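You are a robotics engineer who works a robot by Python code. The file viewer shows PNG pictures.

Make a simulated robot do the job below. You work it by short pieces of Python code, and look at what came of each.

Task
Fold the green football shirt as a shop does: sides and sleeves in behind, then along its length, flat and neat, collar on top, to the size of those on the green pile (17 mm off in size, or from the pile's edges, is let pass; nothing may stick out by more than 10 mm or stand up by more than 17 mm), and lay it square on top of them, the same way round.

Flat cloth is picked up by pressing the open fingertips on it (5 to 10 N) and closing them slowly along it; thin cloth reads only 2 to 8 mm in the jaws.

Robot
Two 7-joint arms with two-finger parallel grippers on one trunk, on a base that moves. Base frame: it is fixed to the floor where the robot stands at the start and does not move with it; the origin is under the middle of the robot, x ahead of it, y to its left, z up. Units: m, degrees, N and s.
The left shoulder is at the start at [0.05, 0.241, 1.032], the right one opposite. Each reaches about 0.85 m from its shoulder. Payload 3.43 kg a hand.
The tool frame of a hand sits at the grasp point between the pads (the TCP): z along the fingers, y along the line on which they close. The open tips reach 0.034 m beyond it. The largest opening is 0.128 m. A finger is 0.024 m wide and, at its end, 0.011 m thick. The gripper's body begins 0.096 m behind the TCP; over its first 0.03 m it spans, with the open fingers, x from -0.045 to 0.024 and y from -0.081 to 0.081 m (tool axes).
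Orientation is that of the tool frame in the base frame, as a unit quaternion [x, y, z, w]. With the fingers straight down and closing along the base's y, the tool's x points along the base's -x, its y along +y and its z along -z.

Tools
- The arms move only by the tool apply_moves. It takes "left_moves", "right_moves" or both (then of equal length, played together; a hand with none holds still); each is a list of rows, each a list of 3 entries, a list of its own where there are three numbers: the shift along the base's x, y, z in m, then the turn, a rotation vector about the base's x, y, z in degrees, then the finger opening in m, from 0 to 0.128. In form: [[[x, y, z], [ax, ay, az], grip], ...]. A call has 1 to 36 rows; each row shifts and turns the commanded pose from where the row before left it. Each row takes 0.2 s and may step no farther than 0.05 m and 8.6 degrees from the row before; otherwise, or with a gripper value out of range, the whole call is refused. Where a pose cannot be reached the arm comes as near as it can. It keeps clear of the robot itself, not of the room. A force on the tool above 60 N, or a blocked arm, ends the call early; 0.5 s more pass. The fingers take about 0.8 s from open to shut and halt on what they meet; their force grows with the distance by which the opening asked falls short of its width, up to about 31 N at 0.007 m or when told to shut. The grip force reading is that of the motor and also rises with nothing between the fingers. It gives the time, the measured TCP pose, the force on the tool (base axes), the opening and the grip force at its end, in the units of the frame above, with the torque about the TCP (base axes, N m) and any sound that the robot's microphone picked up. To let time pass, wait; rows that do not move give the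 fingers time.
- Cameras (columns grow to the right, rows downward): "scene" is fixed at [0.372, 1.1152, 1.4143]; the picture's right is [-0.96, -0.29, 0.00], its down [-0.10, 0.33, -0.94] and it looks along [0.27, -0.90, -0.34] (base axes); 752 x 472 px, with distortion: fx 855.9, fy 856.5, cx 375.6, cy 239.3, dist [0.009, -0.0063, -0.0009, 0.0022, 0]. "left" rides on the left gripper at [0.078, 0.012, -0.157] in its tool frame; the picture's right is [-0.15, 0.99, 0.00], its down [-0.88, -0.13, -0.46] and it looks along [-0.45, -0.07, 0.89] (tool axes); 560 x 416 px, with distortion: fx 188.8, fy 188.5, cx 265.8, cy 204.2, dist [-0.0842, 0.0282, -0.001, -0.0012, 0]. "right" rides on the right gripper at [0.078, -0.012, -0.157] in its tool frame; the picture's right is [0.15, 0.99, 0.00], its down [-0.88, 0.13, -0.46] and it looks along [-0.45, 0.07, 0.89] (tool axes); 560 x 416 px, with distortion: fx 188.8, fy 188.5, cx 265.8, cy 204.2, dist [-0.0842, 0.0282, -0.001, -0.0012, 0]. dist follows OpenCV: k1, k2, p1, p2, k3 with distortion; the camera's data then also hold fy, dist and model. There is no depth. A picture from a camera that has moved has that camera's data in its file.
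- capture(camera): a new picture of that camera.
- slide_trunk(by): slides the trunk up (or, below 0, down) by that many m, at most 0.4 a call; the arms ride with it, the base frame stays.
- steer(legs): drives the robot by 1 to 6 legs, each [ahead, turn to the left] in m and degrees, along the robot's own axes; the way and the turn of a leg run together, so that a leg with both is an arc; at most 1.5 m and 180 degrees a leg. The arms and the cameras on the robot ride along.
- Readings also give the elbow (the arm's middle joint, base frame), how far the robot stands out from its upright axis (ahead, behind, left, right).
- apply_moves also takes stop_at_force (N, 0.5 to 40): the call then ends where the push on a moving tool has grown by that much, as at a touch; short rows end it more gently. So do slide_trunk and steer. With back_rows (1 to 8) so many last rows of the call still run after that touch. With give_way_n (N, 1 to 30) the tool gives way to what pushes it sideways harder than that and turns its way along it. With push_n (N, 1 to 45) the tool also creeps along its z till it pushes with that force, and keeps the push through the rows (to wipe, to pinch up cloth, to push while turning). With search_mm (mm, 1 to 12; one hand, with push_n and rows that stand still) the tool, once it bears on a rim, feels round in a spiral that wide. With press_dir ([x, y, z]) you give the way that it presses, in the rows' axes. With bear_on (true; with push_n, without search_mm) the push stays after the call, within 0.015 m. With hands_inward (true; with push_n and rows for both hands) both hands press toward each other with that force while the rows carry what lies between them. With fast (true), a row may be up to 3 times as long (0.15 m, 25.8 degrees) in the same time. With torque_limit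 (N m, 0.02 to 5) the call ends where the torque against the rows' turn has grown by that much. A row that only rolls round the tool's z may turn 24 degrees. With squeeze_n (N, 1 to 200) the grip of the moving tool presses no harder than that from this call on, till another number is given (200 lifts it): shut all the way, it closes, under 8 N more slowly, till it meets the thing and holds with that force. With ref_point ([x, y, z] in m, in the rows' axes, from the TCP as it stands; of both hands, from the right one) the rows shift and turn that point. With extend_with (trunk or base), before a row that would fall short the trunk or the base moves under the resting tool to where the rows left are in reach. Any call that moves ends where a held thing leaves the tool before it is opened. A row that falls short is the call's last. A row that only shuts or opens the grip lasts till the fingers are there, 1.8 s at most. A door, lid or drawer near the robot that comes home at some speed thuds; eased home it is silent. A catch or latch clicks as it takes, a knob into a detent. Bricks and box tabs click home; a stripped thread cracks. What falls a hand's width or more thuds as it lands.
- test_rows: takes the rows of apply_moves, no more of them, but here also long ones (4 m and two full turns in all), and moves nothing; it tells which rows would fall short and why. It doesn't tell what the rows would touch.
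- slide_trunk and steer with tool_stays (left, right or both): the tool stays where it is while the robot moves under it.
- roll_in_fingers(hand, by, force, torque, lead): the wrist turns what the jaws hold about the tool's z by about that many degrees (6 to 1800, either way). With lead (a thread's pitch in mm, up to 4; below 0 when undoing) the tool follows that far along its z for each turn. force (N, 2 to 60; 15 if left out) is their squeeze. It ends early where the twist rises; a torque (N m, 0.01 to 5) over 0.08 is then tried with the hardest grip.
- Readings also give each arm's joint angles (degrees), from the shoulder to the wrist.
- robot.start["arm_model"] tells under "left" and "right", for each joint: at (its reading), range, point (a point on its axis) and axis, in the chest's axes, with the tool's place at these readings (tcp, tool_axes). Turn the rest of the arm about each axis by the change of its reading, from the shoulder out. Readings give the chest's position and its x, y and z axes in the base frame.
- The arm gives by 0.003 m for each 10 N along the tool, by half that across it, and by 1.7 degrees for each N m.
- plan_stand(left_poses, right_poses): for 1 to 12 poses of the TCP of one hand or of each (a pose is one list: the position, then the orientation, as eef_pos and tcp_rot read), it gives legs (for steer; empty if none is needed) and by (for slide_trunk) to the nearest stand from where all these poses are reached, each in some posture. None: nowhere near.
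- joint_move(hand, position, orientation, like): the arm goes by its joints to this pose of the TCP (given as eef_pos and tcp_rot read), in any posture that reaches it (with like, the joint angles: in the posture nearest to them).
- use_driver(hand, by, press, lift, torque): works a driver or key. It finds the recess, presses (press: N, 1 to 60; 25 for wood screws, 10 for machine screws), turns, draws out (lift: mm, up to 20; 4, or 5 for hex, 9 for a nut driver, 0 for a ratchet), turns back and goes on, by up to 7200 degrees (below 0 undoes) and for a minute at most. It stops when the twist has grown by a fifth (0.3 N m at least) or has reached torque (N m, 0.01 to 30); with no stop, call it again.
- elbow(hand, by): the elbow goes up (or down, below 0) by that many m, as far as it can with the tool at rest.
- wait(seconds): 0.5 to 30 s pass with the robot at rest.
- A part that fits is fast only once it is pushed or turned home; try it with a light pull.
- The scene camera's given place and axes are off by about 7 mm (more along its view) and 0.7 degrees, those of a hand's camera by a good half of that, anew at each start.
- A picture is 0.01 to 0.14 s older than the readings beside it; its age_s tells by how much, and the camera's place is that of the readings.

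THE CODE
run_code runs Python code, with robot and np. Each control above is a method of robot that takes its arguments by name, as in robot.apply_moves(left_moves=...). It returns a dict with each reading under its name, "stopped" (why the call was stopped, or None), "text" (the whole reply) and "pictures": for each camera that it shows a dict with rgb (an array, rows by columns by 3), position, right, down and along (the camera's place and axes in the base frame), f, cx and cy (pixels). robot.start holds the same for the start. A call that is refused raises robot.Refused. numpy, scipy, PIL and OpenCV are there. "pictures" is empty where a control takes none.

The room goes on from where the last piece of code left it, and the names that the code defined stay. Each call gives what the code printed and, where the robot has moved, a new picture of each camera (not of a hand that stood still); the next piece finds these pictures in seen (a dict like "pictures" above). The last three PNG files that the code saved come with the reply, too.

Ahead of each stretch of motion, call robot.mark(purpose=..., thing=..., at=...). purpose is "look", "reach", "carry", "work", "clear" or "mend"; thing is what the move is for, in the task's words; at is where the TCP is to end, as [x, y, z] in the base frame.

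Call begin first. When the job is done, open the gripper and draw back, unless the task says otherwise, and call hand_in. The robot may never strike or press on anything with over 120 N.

Request:
begin()

```text
The code runs in /workdir/runs/start0.
time: 0.0
left_eef_pos: [0.3215, 0.1881, 1.1317]
left_tcp_rot: [-0.001, 1.0, 0.001, -0.002]
left_wrist_force: [0.0, 0.0, 0.0]
left_torque: [0.0, 0.0, 0.0]
left_gripper_width: 0.1279
left_finger_force: 0.1
left_joint angles: [160.3, 36.7, -116.6, 96.6, 145.1, -105.4, 54.2]
left_elbow: [0.146, 0.412, 1.273]
right_eef_pos: [0.3984, -0.1873, 1.1034]
right_tcp_rot: [0.001, 1.0, 0.001, 0.0]
right_wrist_force: [0.0, 0.0, 0.0]
right_torque: [0.0, 0.0, 0.0]
right_gripper_width: 0.1279
right_finger_force: 0.1
right_joint angles: [154.1, 30.6, -124.1, 87.6, -38.8, 99.4, -135.4]
right_elbow: [0.18, -0.385, 1.274]
trunk travel left (down, up): [-0.203, 0.198]
robot x, y, heading: [-0.0004, -0.001, 0.1]
stands out: [0.45, 0.28, 0.48, 0.46]
chest position: [-0.0, -0.0, 1.0316]
chest axes: [[1.0, 0.0, 0.0], [0.0, 1.0, 0.0], [0.0, 0.0, 1.0]]
at 0 s; pictures: scene, right, left
```

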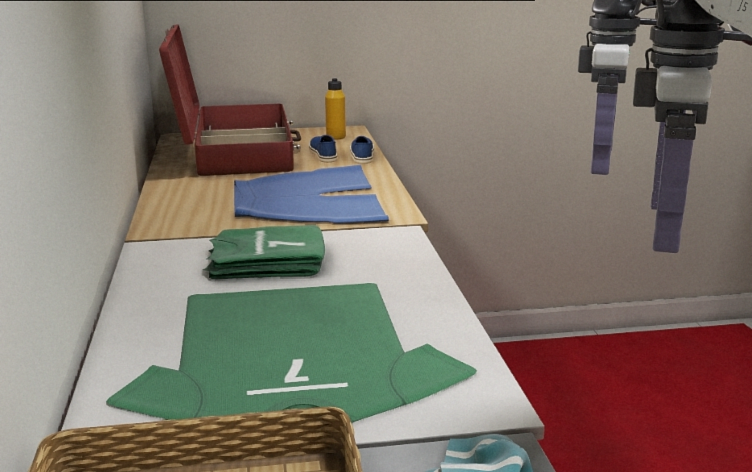

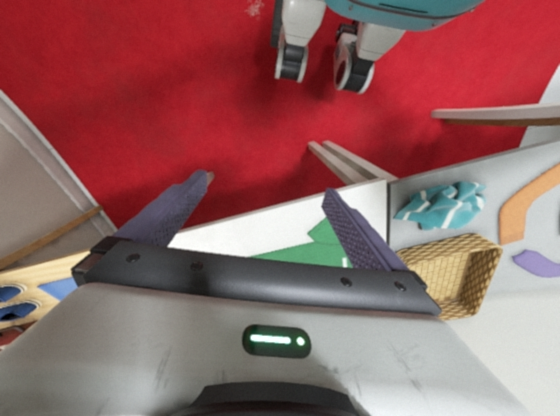

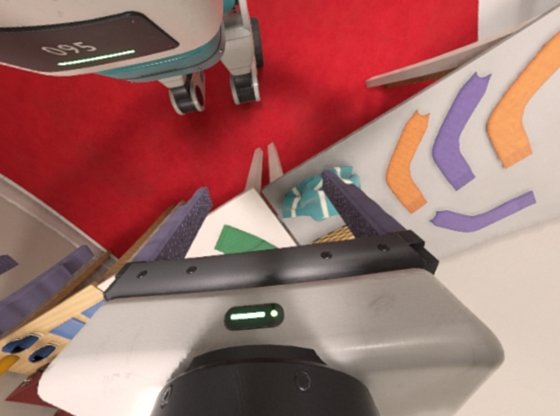

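```python
import os, numpy as np, cv2
from PIL import Image
print(os.getcwd(), os.listdir('.'))
print(robot.start.keys())
for k,v in robot.start.items():
    if k not in ('pictures','text','arm_model'): print(k, v)
for n,p in robot.start['pictures'].items():
    print(n, {k:(v if k!='rgb' else v.shape) for k,v in p.items()})
print(robot.start['arm_model'])
print([m for m in dir(robot) if not m.startswith('_')])
s=robot.start['pictures']['scene']['rgb']
Image.fromarray(s).resize((1504,944),Image.LANCZOS).save('scene0.png')
```

```text
/workdir/runs/start0 ['now.json', '.link', '.new', '.mark', '.shown', 'printed.txt', 'pics']
dict_keys(['stopped', 'text', 'time', 'left_eef_pos', 'left_tcp_rot', 'left_wrist_force', 'left_torque', 'left_gripper_width', 'left_finger_force', 'left_joint angles', 'left_elbow', 'right_eef_pos', 'right_tcp_rot', 'right_wrist_force', 'right_torque', 'right_gripper_width', 'right_finger_force', 'right_joint angles', 'right_elbow', 'trunk travel left (down, up)', 'robot x, y, heading', 'stands out', 'chest position', 'chest axes', 'pictures', 'arm_model'])
stopped None
time 0.0
left_eef_pos [0.3215, 0.1881, 1.1317]
left_tcp_rot [-0.001, 1.0, 0.001, -0.002]
left_wrist_force [0.0, 0.0, 0.0]
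left_torque [0.0, 0.0, 0.0]
left_gripper_width 0.1279
left_finger_force 0.1
left_joint angles [160.3, 36.7, -116.6, 96.6, 145.1, -105.4, 54.2]
left_elbow [0.146, 0.412, 1.273]
right_eef_pos [0.3984, -0.1873, 1.1034]
right_tcp_rot [0.001, 1.0, 0.001, 0.0]
right_wrist_force [0.0, 0.0, 0.0]
right_torque [0.0, 0.0, 0.0]
right_gripper_width 0.1279
right_finger_force 0.1
right_joint angles [154.1, 30.6, -124.1, 87.6, -38.8, 99.4, -135.4]
right_elbow [0.18, -0.385, 1.274]
trunk travel left (down, up) [-0.203, 0.198]
robot x, y, heading [-0.0004, -0.001, 0.1]
stands out [0.45, 0.28, 0.48, 0.46]
chest position [-0.0, -0.0, 1.0316]
chest axes [[1.0, 0.0, 0.0], [0.0, 1.0, 0.0], [0.0, 0.0, 1.0]]
scene {'position': array([0.372 , 1.1152, 1.4143]), 'right': array([-0.9578, -0.2873,  0.    ]), 'down': array([-0.0991,  0.3305, -0.9386]), 'along': array([ 0.2697, -0.899 , -0.345 ]), 'f': 855.9, 'cx': 375.6, 'cy': 239.3, 'fy': 856.5, 'dist': array([ 0.009 , -0.0063, -0.0009,  0.0022,  0.    ]), 'model': 'radial', 'age_s': 0.046, 'rgb': (472, 752, 3)}
right {'position': array([ 0.3193, -0.1986,  1.2613]), 'right': array([-0.1439,  0.9896,  0.0029]), 'down': array([0.881 , 0.1267, 0.4559]), 'along': array([ 0.4507,  0.0683, -0.8901]), 'f': 188.8, 'cx': 265.8, 'cy': 204.2, 'fy': 188.5, 'dist': array([-0.0842,  0.0282, -0.001 , -0.0012,  0.    ]), 'model': 'radial', 'age_s': 0.023, 'rgb': (416, 560, 3)}
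left {'position': array([0.2444, 0.1989, 1.2895]), 'right': array([0.1455, 0.9894, 0.0019]), 'down': array([ 0.8821, -0.1306,  0.4526]), 'along': array([ 0.448 , -0.0642, -0.8917]), 'f': 188.8, 'cx': 265.8, 'cy': 204.2, 'fy': 188.5, 'dist': array([-0.0842,  0.0282, -0.001 , -0.0012,  0.    ]), 'model': 'radial', 'age_s': 0.025, 'rgb': (416, 560, 3)}
{'left': {'at': [160.34, 36.67, -116.55, 96.59, 145.15, -105.45, 54.22], 'range': [[-66.0, 170.0], [-23.0, 147.0], [-147.0, 147.0], [2.0, 144.0], [-164.0, 164.0], [-115.0, 115.0], [-172.0, 172.0]], 'point': [[0.05, 0.1768, 0.0], [0.05, 0.2412, 0.0], [0.0751, 0.2967, 0.0702], [0.1457, 0.4119, 0.2412], [0.2067, 0.3471, 0.2823], [0.3221, 0.1878, 0.3361], [0.322, 0.1878, 0.2811]], 'axis': [[0.0, -1.0, 0.0], [-0.9417, 0.0, 0.3364], [-0.2699, -0.5972, -0.7554], [0.7525, 0.3586, -0.5524], [-0.5658, 0.7813, -0.2636], [-0.8102, -0.5862, 0.0013], [0.0027, -0.0015, 1.0]], 'slides': [False, False, False, False, False, False, False], 'tcp': [0.3215, 0.1881, 0.1001], 'tool_axes': [[-1.0, -0.0018, 0.0027], [-0.0018, 1.0, 0.0015], [-0.0027, 0.0015, -1.0]]}, 'right': {'at': [154.08, 30.57, -124.09, 87.64, -38.75, 99.44, -135.36], 'range': [[-66.0, 170.0], [-23.0, 147.0], [-147.0, 147.0], [2.0, 144.0], [-164.0, 164.0], [-115.0, 115.0], [-172.0, 172.0]], 'point': [[0.05, -0.1767, 0.0], [0.05, -0.2411, 0.0], [0.085, -0.2884, 0.072], [0.1804, -0.3845, 0.2427], [0.2549, -0.3289, 0.274], [0.3983, -0.1878, 0.3078], [0.3983, -0.1877, 0.2528]], 'axis': [[0.0, -1.0, 0.0], [0.8994, 0.0, -0.4371], [0.3764, -0.5086, 0.7744], [-0.6203, 0.4825, 0.6184], [0.7031, 0.6915, 0.1657], [-0.7014, 0.7128, 0.0014], [0.0002, 0.0022, -1.0]], 'slides': [False, False, False, False, False, False, False], 'tcp': [0.3984, -0.1873, 0.0718], 'tool_axes': [[-1.0, 0.0018, -0.0002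], [0.0018, 1.0, 0.0022], [0.0002, 0.0022, -1.0]]}}
['Refused', 'start']
at 0 s; pictures: scene0.png
```

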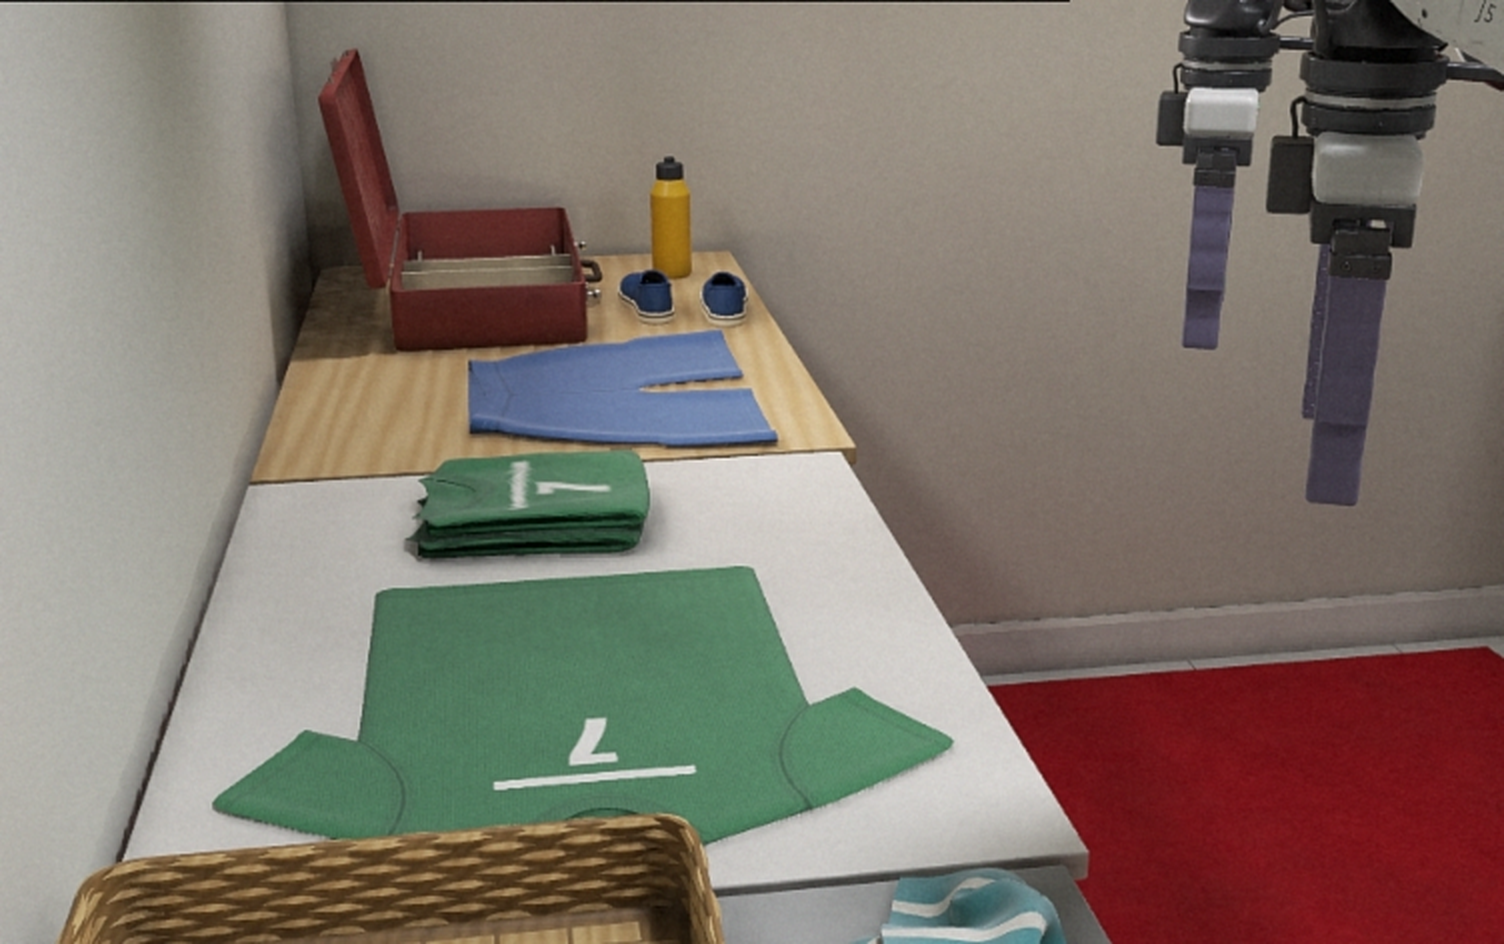

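```python
P=robot.start['pictures']
s=P['scene']['rgb']
Image.fromarray(s[205:300,185:345]).resize((1600,950),Image.BICUBIC).save('a.png')
Image.fromarray(P['right']['rgb']).resize((1680,1248),Image.BICUBIC).save('b.png')
Image.fromarray(P['left']['rgb']).resize((1680,1248),Image.BICUBIC).save('c.png')
print(os.listdir('pics'))
```

```text
['001_scene.png', '001_right.png', '000_scene.png', '000_left.json', '001_right.json', '000_left.png', '000_scene.json', '000_right.png', '001_left.png', '001_left.json', '001_scene.json', '000_right.json']
at 0 s; pictures: a.png, b.png, c.png
```

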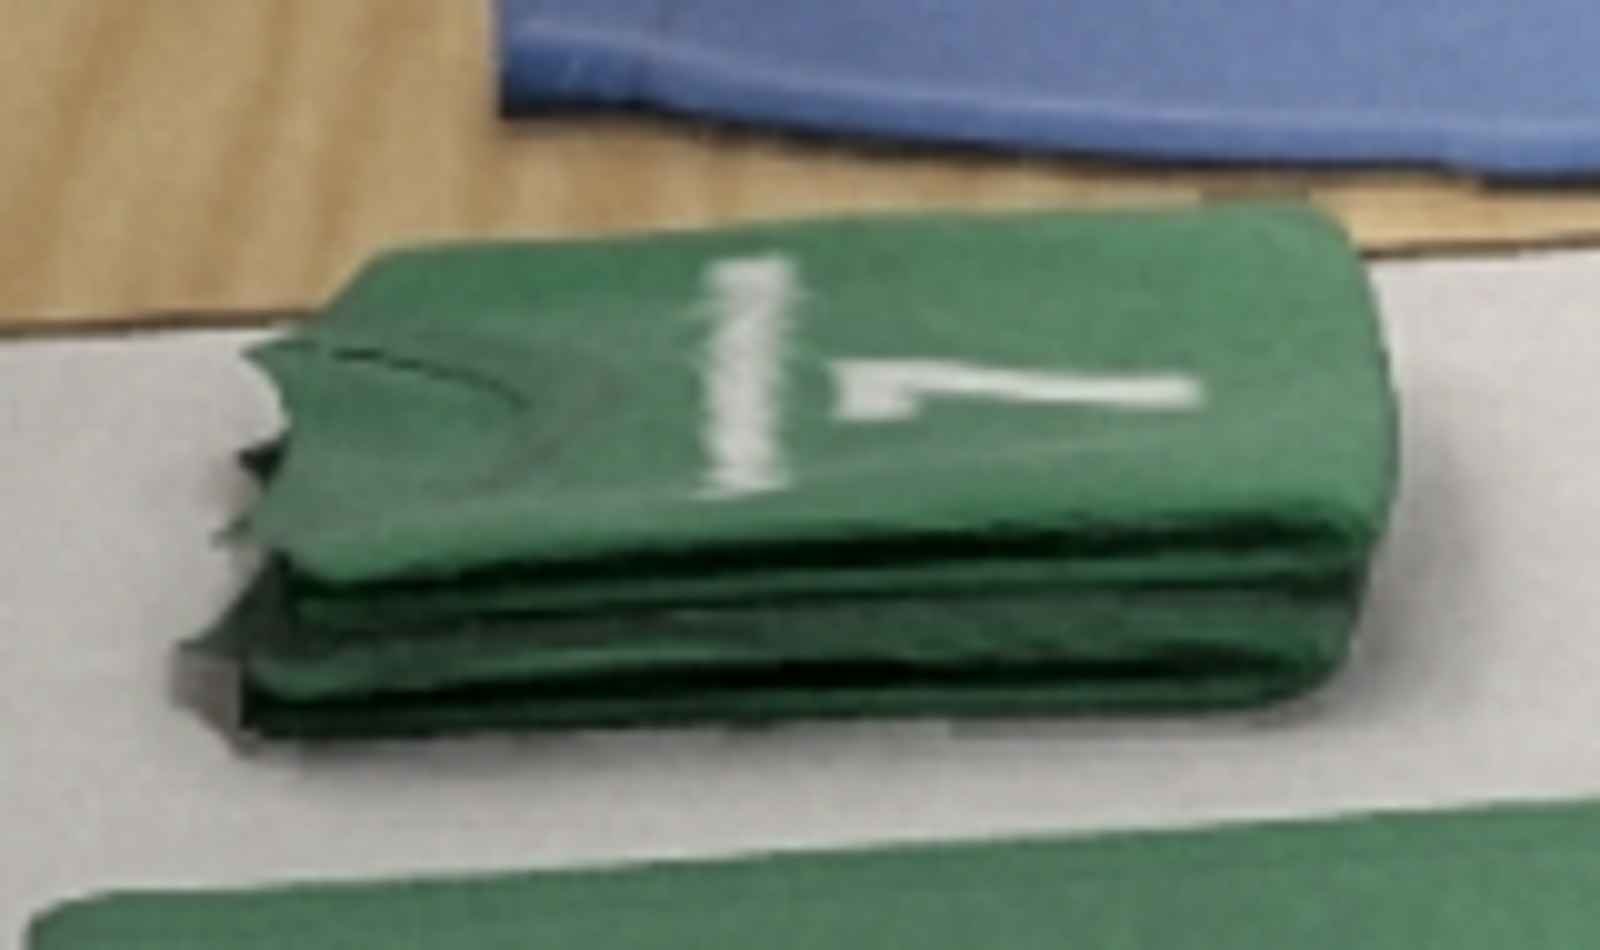

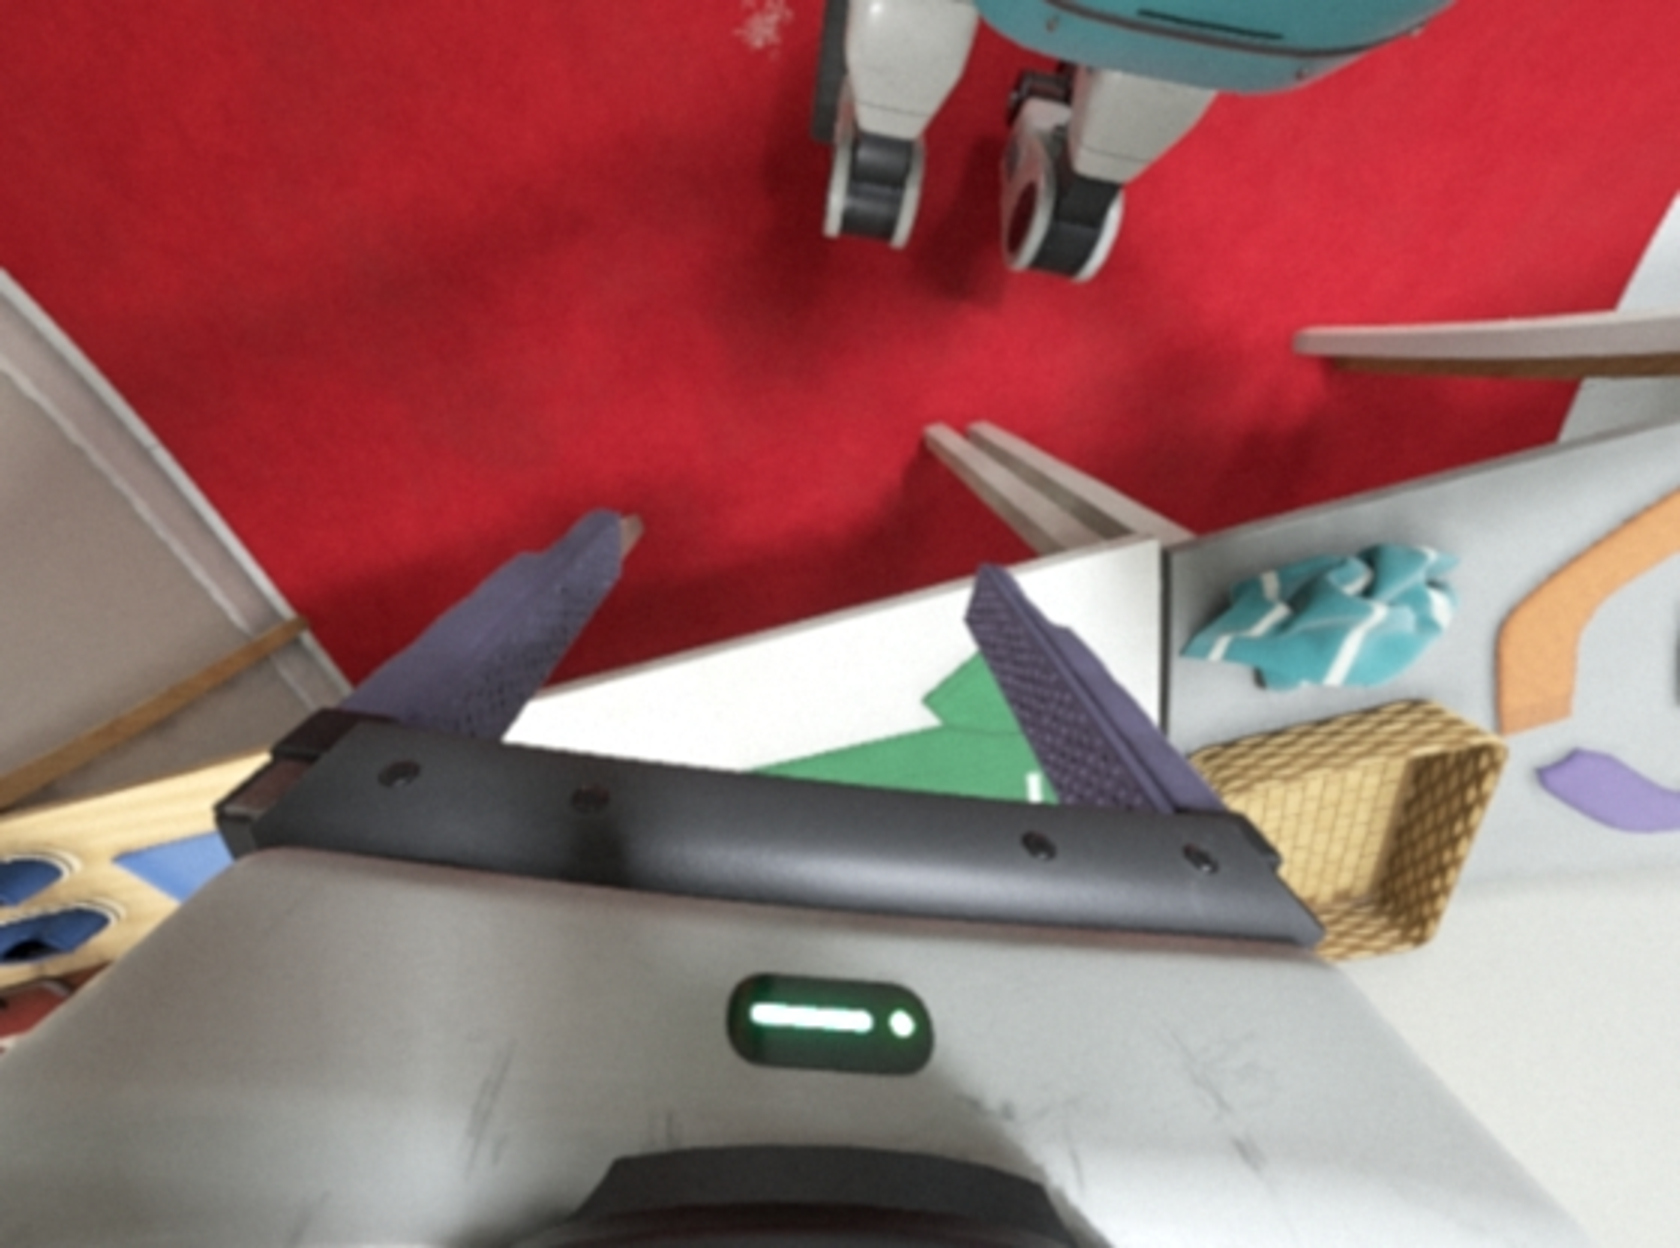

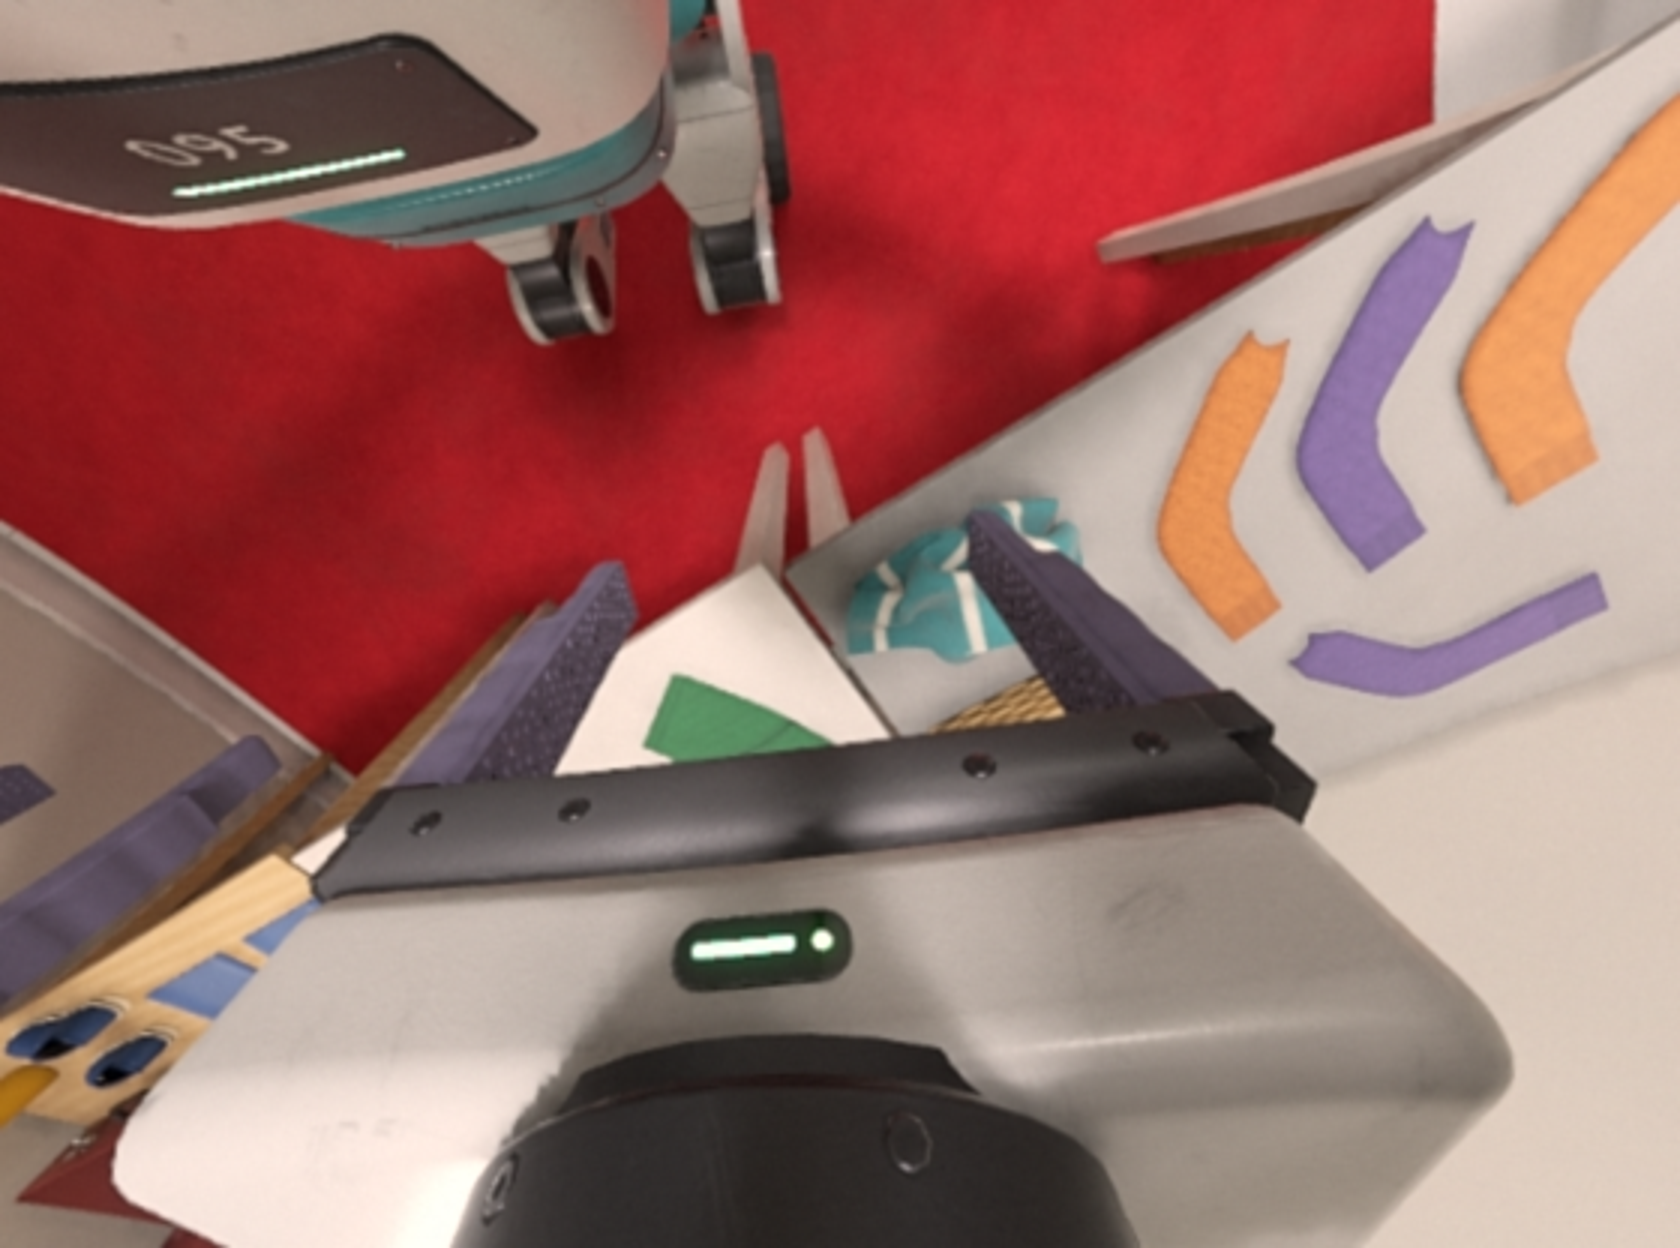

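```python
def KD(p):
    K=np.array([[p['f'],0,p['cx']],[0,p.get('fy',p['f']),p['cy']],[0,0,1.]])
    return K,np.array(p.get('dist',np.zeros(5)),float)
def Rm(p): return np.array([p['right'],p['down'],p['along']],float)
def ray(p,uv):
    K,D=KD(p)
    n=cv2.undistortPointsIter(np.array(uv,float).reshape(-1,1,2),K,D,None,None,(3,100,1e-9)).reshape(-1,2)
    d=np.c_[n,np.ones(len(n))]@Rm(p)
    return d/np.linalg.norm(d,axis=1,keepdims=True)
def onz(p,uv,z):
    d=ray(p,uv); o=np.array(p['position'])
    return o+d*((z-o[2])/d[:,2])[:,None]
def proj(p,X):
    K,D=KD(p); X=np.array(X,float).reshape(-1,3)
    c=(X-np.array(p['position']))@Rm(p).T
    x=c[:,0]/c[:,2]; y=c[:,1]/c[:,2]; r2=x*x+y*y
    k=1+D[0]*r2+D[1]*r2*r2+D[4]*r2**3
    xd=x*k+2*D[2]*x*y+D[3]*(r2+2*x*x); yd=y*k+D[2]*(r2+2*y*y)+2*D[3]*x*y
    uv=np.c_[K[0,0]*xd+K[0,2],K[1,1]*yd+K[1,2]]
    uv[c[:,2]<=0.01]=-1e4
    return uv
def tri(obs):
    A=np.zeros((3,3));b=np.zeros(3)
    for p,uv in obs:
        d=ray(p,uv)[0];M=np.eye(3)-np.outer(d,d);A+=M;b+=M@np.array(p['position'])
    X=np.linalg.solve(A,b)
    return X,[np.round(proj(p,X)[0]-uv,1) for p,uv in obs]
def sc(u,v,k): return ((u+.5)/k-.5,(v+.5)/k-.5)
np.set_printoptions(precision=4,suppress=True,linewidth=150)
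S,Rr,Ll=P['scene'],P['right'],P['left']
print(tri([(S,sc(1087,853,2)),(Rr,sc(1158,540,3)),(Ll,sc(762,563,3))]))
print(tri([(Rr,sc(1158,540,3)),(Ll,sc(762,563,3))]))
print(tri([(S,sc(951,741,2)),(Ll,sc(675,675,3))]))
print(tri([(S,sc(855,688,2)),(Rr,sc(923,699,3)),(Ll,sc(643,744,3))]))
print(tri([(Rr,sc(923,699,3)),(Ll,sc(643,744,3))]))
print(tri([(S,sc(808,705,2)),(Rr,sc(942,725,3))]))
```

```text
(array([0.435 , 0.1384, 0.8048]), [array([3.3, 1.5]), array([-0.4,  0.4]), array([0.2, 1.2])])
(array([0.4326, 0.1386, 0.8046]), [array([ 0. , -0.4]), array([0.1, 0.4])])
(array([0.5438, 0.0283, 0.8084]), [array([3.1, 2.8]), array([-0.2,  1.9])])
(array([ 0.627 , -0.0292,  0.8085]), [array([3.8, 3.8]), array([-0.2,  0.7]), array([-0.1,  1.9])])
(array([ 0.6245, -0.0285,  0.8051]), [array([ 0. , -0.7]), array([0.1, 0.6])])
(array([ 0.6593, -0.0006,  0.807 ]), [array([2. , 1.7]), array([-0.2,  1.3])])
at 0 s; pictures: none, as the robot has not moved
```

```python
ZT=0.805
def topview(p,z,x0,x1,y0,y1,res=0.001,grid=0.1,T=None):
    # picture: up = +x, left = +y ; T maps local -> base
    xs=np.arange(x1,x0,-res); ys=np.arange(y1,y0,-res)
    X,Y=np.meshgrid(xs,ys,indexing='ij')
    pts=np.c_[X.ravel(),Y.ravel(),np.full(X.size,z)]
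    if T is not None: pts=T(pts)
    uv=proj(p,pts).astype(np.float32).reshape(X.shape+(2,))
    im=cv2.remap(np.ascontiguousarray(p['rgb']),uv[...,0],uv[...,1],cv2.INTER_CUBIC)
    if grid:
        ov=im.copy()
        for x in np.arange(np.ceil(x0/grid)*grid,x1,grid):
            r=int(round((x1-x)/res)); cv2.line(ov,(0,r),(im.shape[1],r),(255,255,0),1); cv2.putText(im,'%.2f'%x,(2,r-2),0,0.45,(255,0,255),1);cv2.putText(ov,'%.2f'%x,(2,r-2),0,0.45,(255,0,255),1)
        for y in np.arange(np.ceil(y0/grid)*grid,y1,grid):
            c=int(round((y1-y)/res)); cv2.line(ov,(c,0),(c,im.shape[0]),(255,255,0),1); cv2.putText(im,'%.2f'%y,(c+2,12),0,0.45,(255,0,255),1);cv2.putText(ov,'%.2f'%y,(c+2,12),0,0.45,(255,0,255),1)
        im=cv2.addWeighted(im,0.65,ov,0.35,0)
    return im
Image.fromarray(topview(S,ZT,0.3,1.5,-1.0,0.5)).save('a.png')
for n,uv in dict(tNL=(1087,853),tNR=(842,452),tFR=(249,485),tFL=(123,860),hemN=(752,567),hemF=(377,592),pitN=(808,705),pitF=(360,740),slN1=(855,688),slN2=(951,741),slF1=(305,731),slF2=(214,803),shN=(812,808),shF=(392,833),barN=(695,769),barF=(494,786)).items():
    print(n,onz(S,sc(*uv,2),ZT)[0])
```

```text
tNL [0.4395 0.1364 0.805 ]
tNR [ 0.7794 -0.5815  0.805 ]
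tFR [ 1.3358 -0.3076  0.805 ]
tFL [1.0319 0.3236 0.805 ]
hemN [ 0.7818 -0.2518  0.805 ]
hemF [ 1.0803 -0.1039  0.805 ]
pitN [ 0.6647 -0.0089  0.805 ]
pitF [0.9638 0.1381 0.805 ]
slN1 [ 0.6371 -0.0465  0.805 ]
slN2 [0.5506 0.0151 0.805 ]
slF1 [1.0093 0.1376 0.805 ]
slF2 [1.0158 0.2456 0.805 ]
shN [0.6238 0.1342 0.805 ]
shF [0.8815 0.2447 0.805 ]
barN [0.7163 0.1073 0.805 ]
barF [0.8424 0.1698 0.805 ]
at 0 s; pictures: a.png
```

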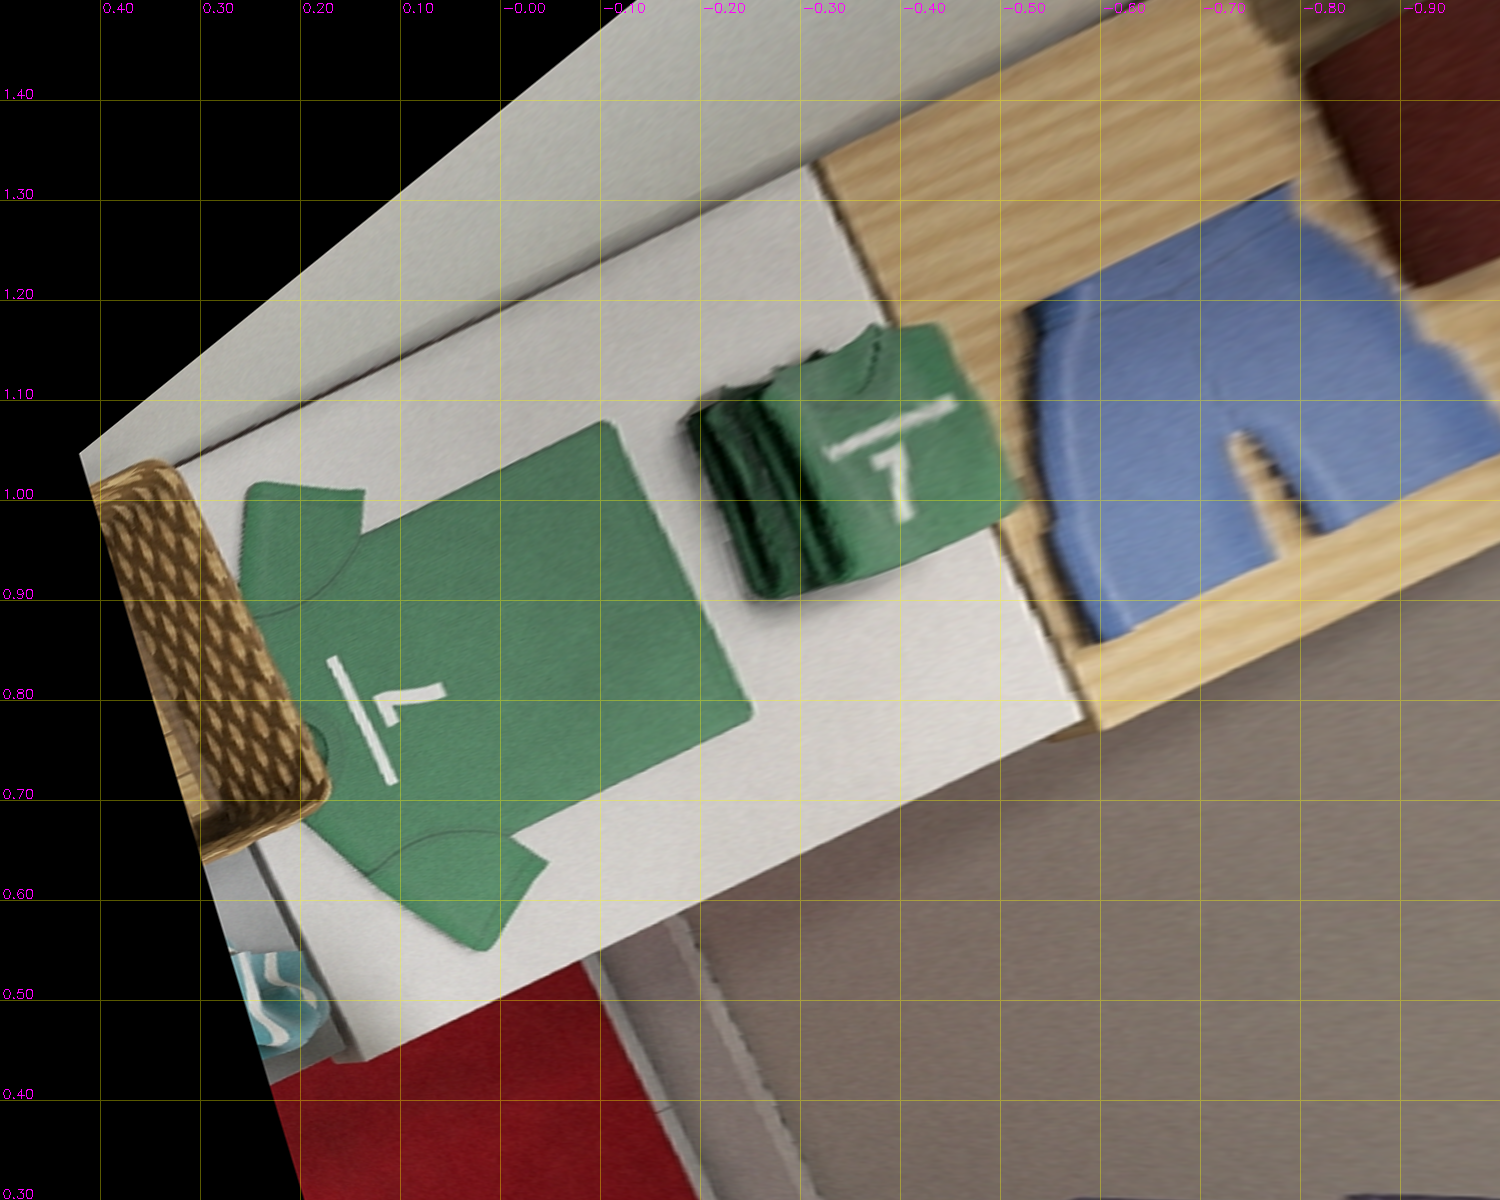

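```python
a=topview(Rr,0.0,-0.4,1.3,-1.4,1.0,res=0.002,grid=0.2); b=topview(Ll,0.0,-0.4,1.3,-1.4,1.0,res=0.002,grid=0.2)
Image.fromarray(a).save('a.png');Image.fromarray(b).save('b.png')
print('leg1',tri([(Rr,sc(935,428,3)),(Ll,sc(778,445,3))]))
print('leg2',tri([(Rr,sc(980,425,3)),(Ll,sc(815,430,3))]))
print('board tip',tri([(Rr,sc(1297,340,3)),(Ll,sc(1100,248,3))]))
print('wheelR',tri([(Rr,sc(868,240,3)),(Ll,sc(570,338,3))]))
print('wheelL',tri([(Rr,sc(1050,275,3)),(Ll,sc(738,308,3))]))
print('screw',tri([(Rr,sc(1055,22,3)),(Ll,sc(397,245,3))]), tri([(Rr,sc(1303,73,3)),(Ll,sc(602,203,3))]))
s=S['rgb']
Image.fromarray(s[375:425,255:355]).resize((1500,750),Image.BICUBIC).save('c.png')
```

```text
leg1 (array([0.4661, 0.1234, 0.0118]), [array([ 0. , -0.1]), array([0., 0.])])
leg2 (array([0.4413, 0.2085, 0.0417]), [array([ 0. , -0.1]), array([0. , 0.1])])
board tip (array([0.1747, 0.7843, 0.0785]), [array([-0., -0.]), array([ 0., -0.])])
wheelR (array([ 0.2007, -0.1219,  0.412 ]), [array([0. , 0.3]), array([-0.1, -0.2])])
wheelL (array([0.2016, 0.1229, 0.4202]), [array([-0. ,  0.2]), array([-0.1, -0.2])])
screw (array([ 0.1393, -0.0733,  0.833 ]), [array([-0.6,  3.3]), array([-1.5, -1.9])]) (array([0.1404, 0.0791, 0.8349]), [array([-1.3,  3. ]), array([-1. , -1.9])])
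at 0 s; pictures: a.png, b.png, c.png
```

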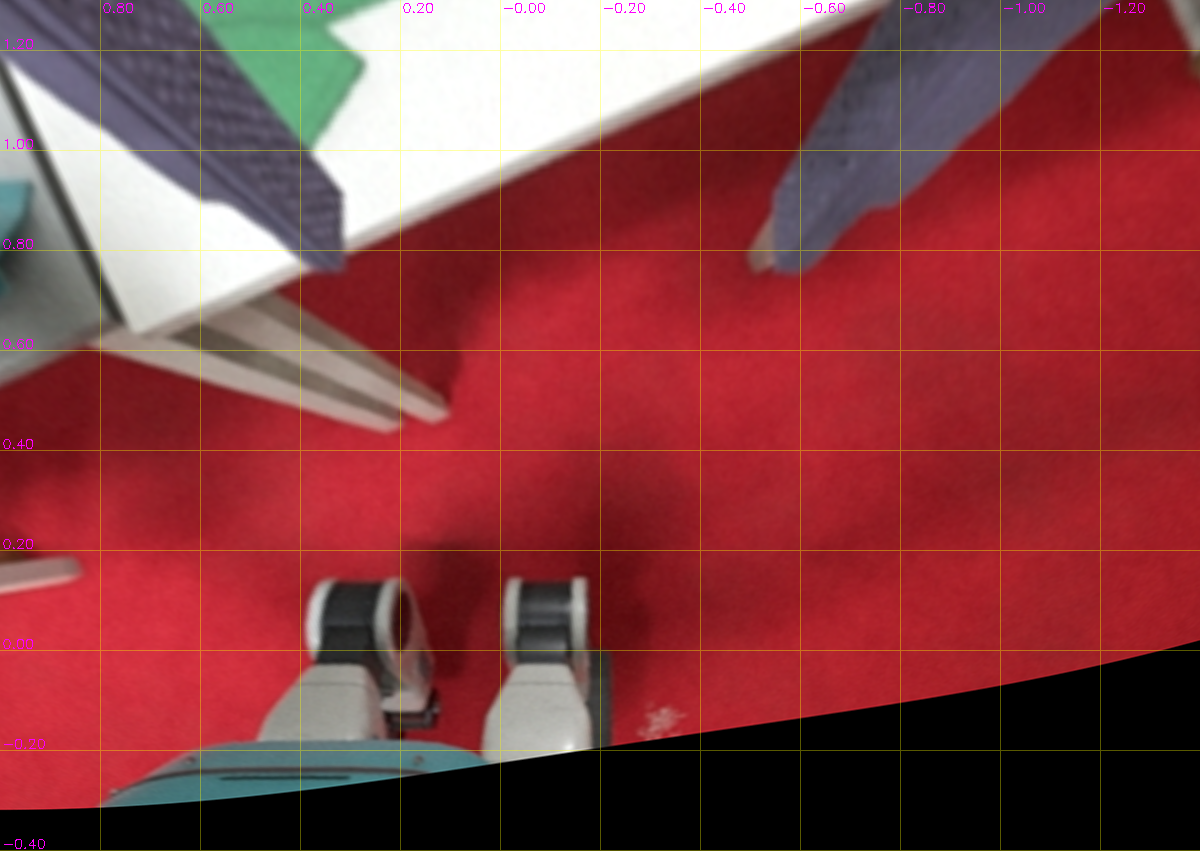

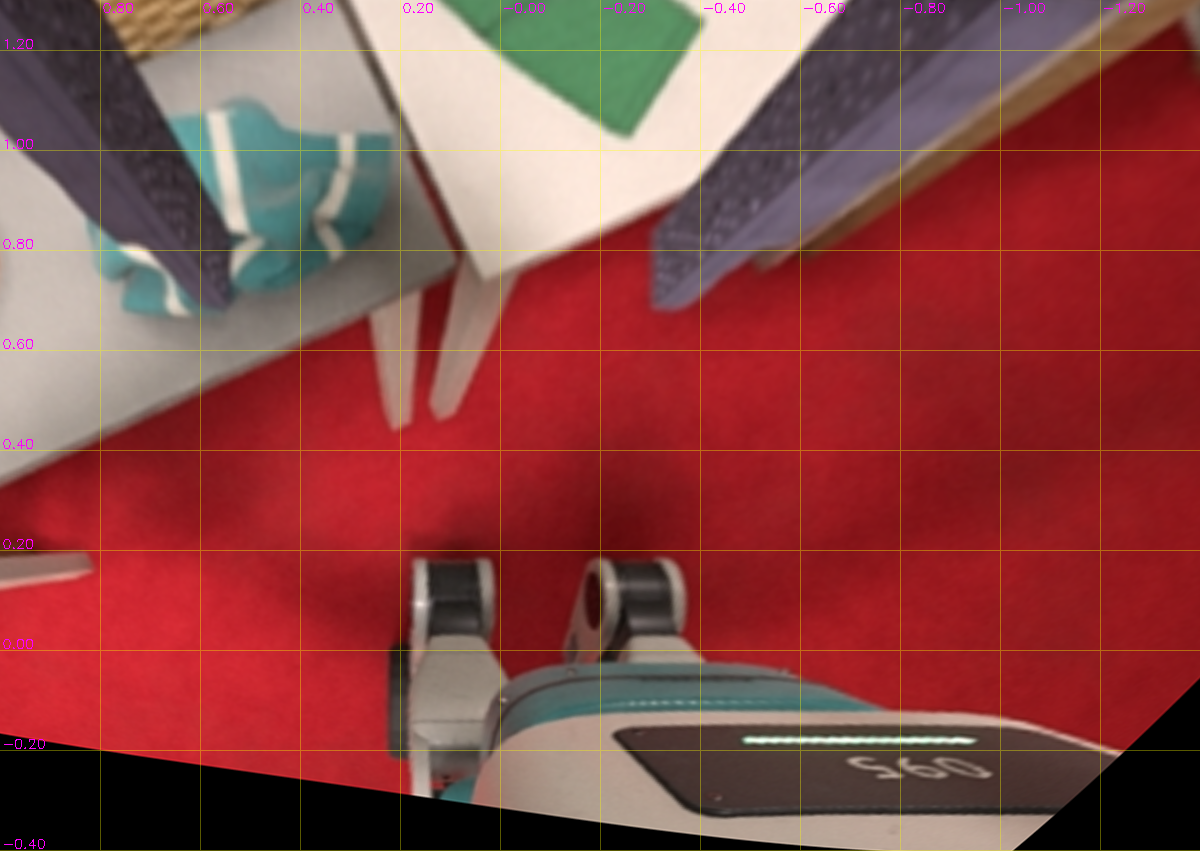

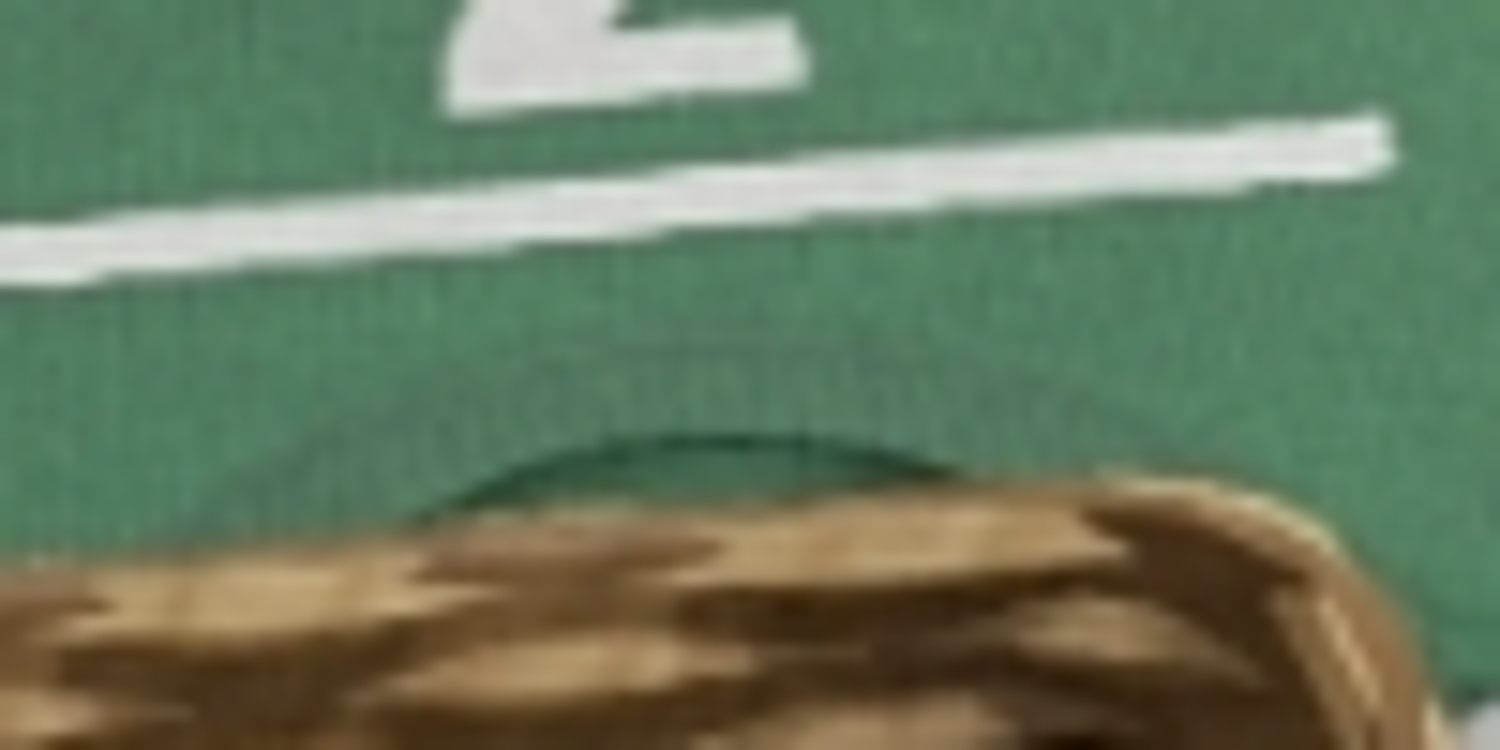

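```python
e=onz(Rr,[sc(1150,540,3),sc(960,580,3),sc(750,638,3),sc(540,694,3)],ZT); print(e)
d=e[-1]-e[0]; print(np.degrees(np.arctan2(d[0],-d[1])))
for z in (0.75,0.8,0.85,0.9,1.0,1.05,1.1):
    print(z,onz(Rr,[sc(1250,93,3),sc(1120,68,3)],z)[:,:2].ravel(),onz(Ll,[sc(150,228,3),sc(400,243,3),sc(550,222,3),sc(665,110,3)],z)[:,:2].ravel())
TH=np.radians(25.3)
eu=np.array([np.cos(TH),np.sin(TH),0]); ev=np.array([-np.sin(TH),np.cos(TH),0]); ez=np.array([0,0,1.])
RT=np.array([eu,ev,ez]).T
def B(p): return np.array(p,float)@RT.T   # table -> base
def Tb(p): return np.array(p,float)@RT    # base -> table
print(Tb(e))
Image.fromarray(topview(S,ZT,0.4,1.1,-0.95,0.05,res=0.0007,grid=0.05,T=B)).save('a.png')
Image.fromarray(topview(S,ZT+0.045,0.6,1.0,-0.9,-0.5,res=0.0004,grid=0.05,T=B)).save('b.png')
```

```text
[[ 0.4348  0.1314  0.805 ]
 [ 0.4969 -0.0267  0.805 ]
 [ 0.5819 -0.2043  0.805 ]
 [ 0.676  -0.4046  0.805 ]]
24.229830500722564
0.75 [0.1143 0.1032 0.1152 0.0046] [ 0.085  -0.316   0.1237 -0.1178  0.1308  0.012   0.0741  0.1226]
0.8 [ 0.1344  0.0736  0.1351 -0.0153] [ 0.0997 -0.2683  0.1349 -0.0884  0.1413  0.0293  0.0899  0.1297]
0.85 [ 0.1544  0.0441  0.1551 -0.0352] [ 0.1145 -0.2205  0.1461 -0.0591  0.1519  0.0466  0.1057  0.1367]
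0.9 [ 0.1745  0.0146  0.1751 -0.055 ] [ 0.1293 -0.1728  0.1573 -0.0297  0.1624  0.064   0.1215  0.1438]
1.0 [ 0.2145 -0.0444  0.215  -0.0948] [ 0.1588 -0.0774  0.1796  0.029   0.1834  0.0986  0.153   0.158 ]
1.05 [ 0.2346 -0.0739  0.2349 -0.1146] [ 0.1736 -0.0297  0.1908  0.0583  0.194   0.1159  0.1688  0.165 ]
1.1 [ 0.2546 -0.1034  0.2549 -0.1345] [0.1884 0.018  0.202  0.0877 0.2045 0.1332 0.1846 0.1721]
[[ 0.4492 -0.067   0.805 ]
 [ 0.4378 -0.2364  0.805 ]
 [ 0.4388 -0.4334  0.805 ]
 [ 0.4382 -0.6547  0.805 ]]
at 0 s; pictures: a.png, b.png
```

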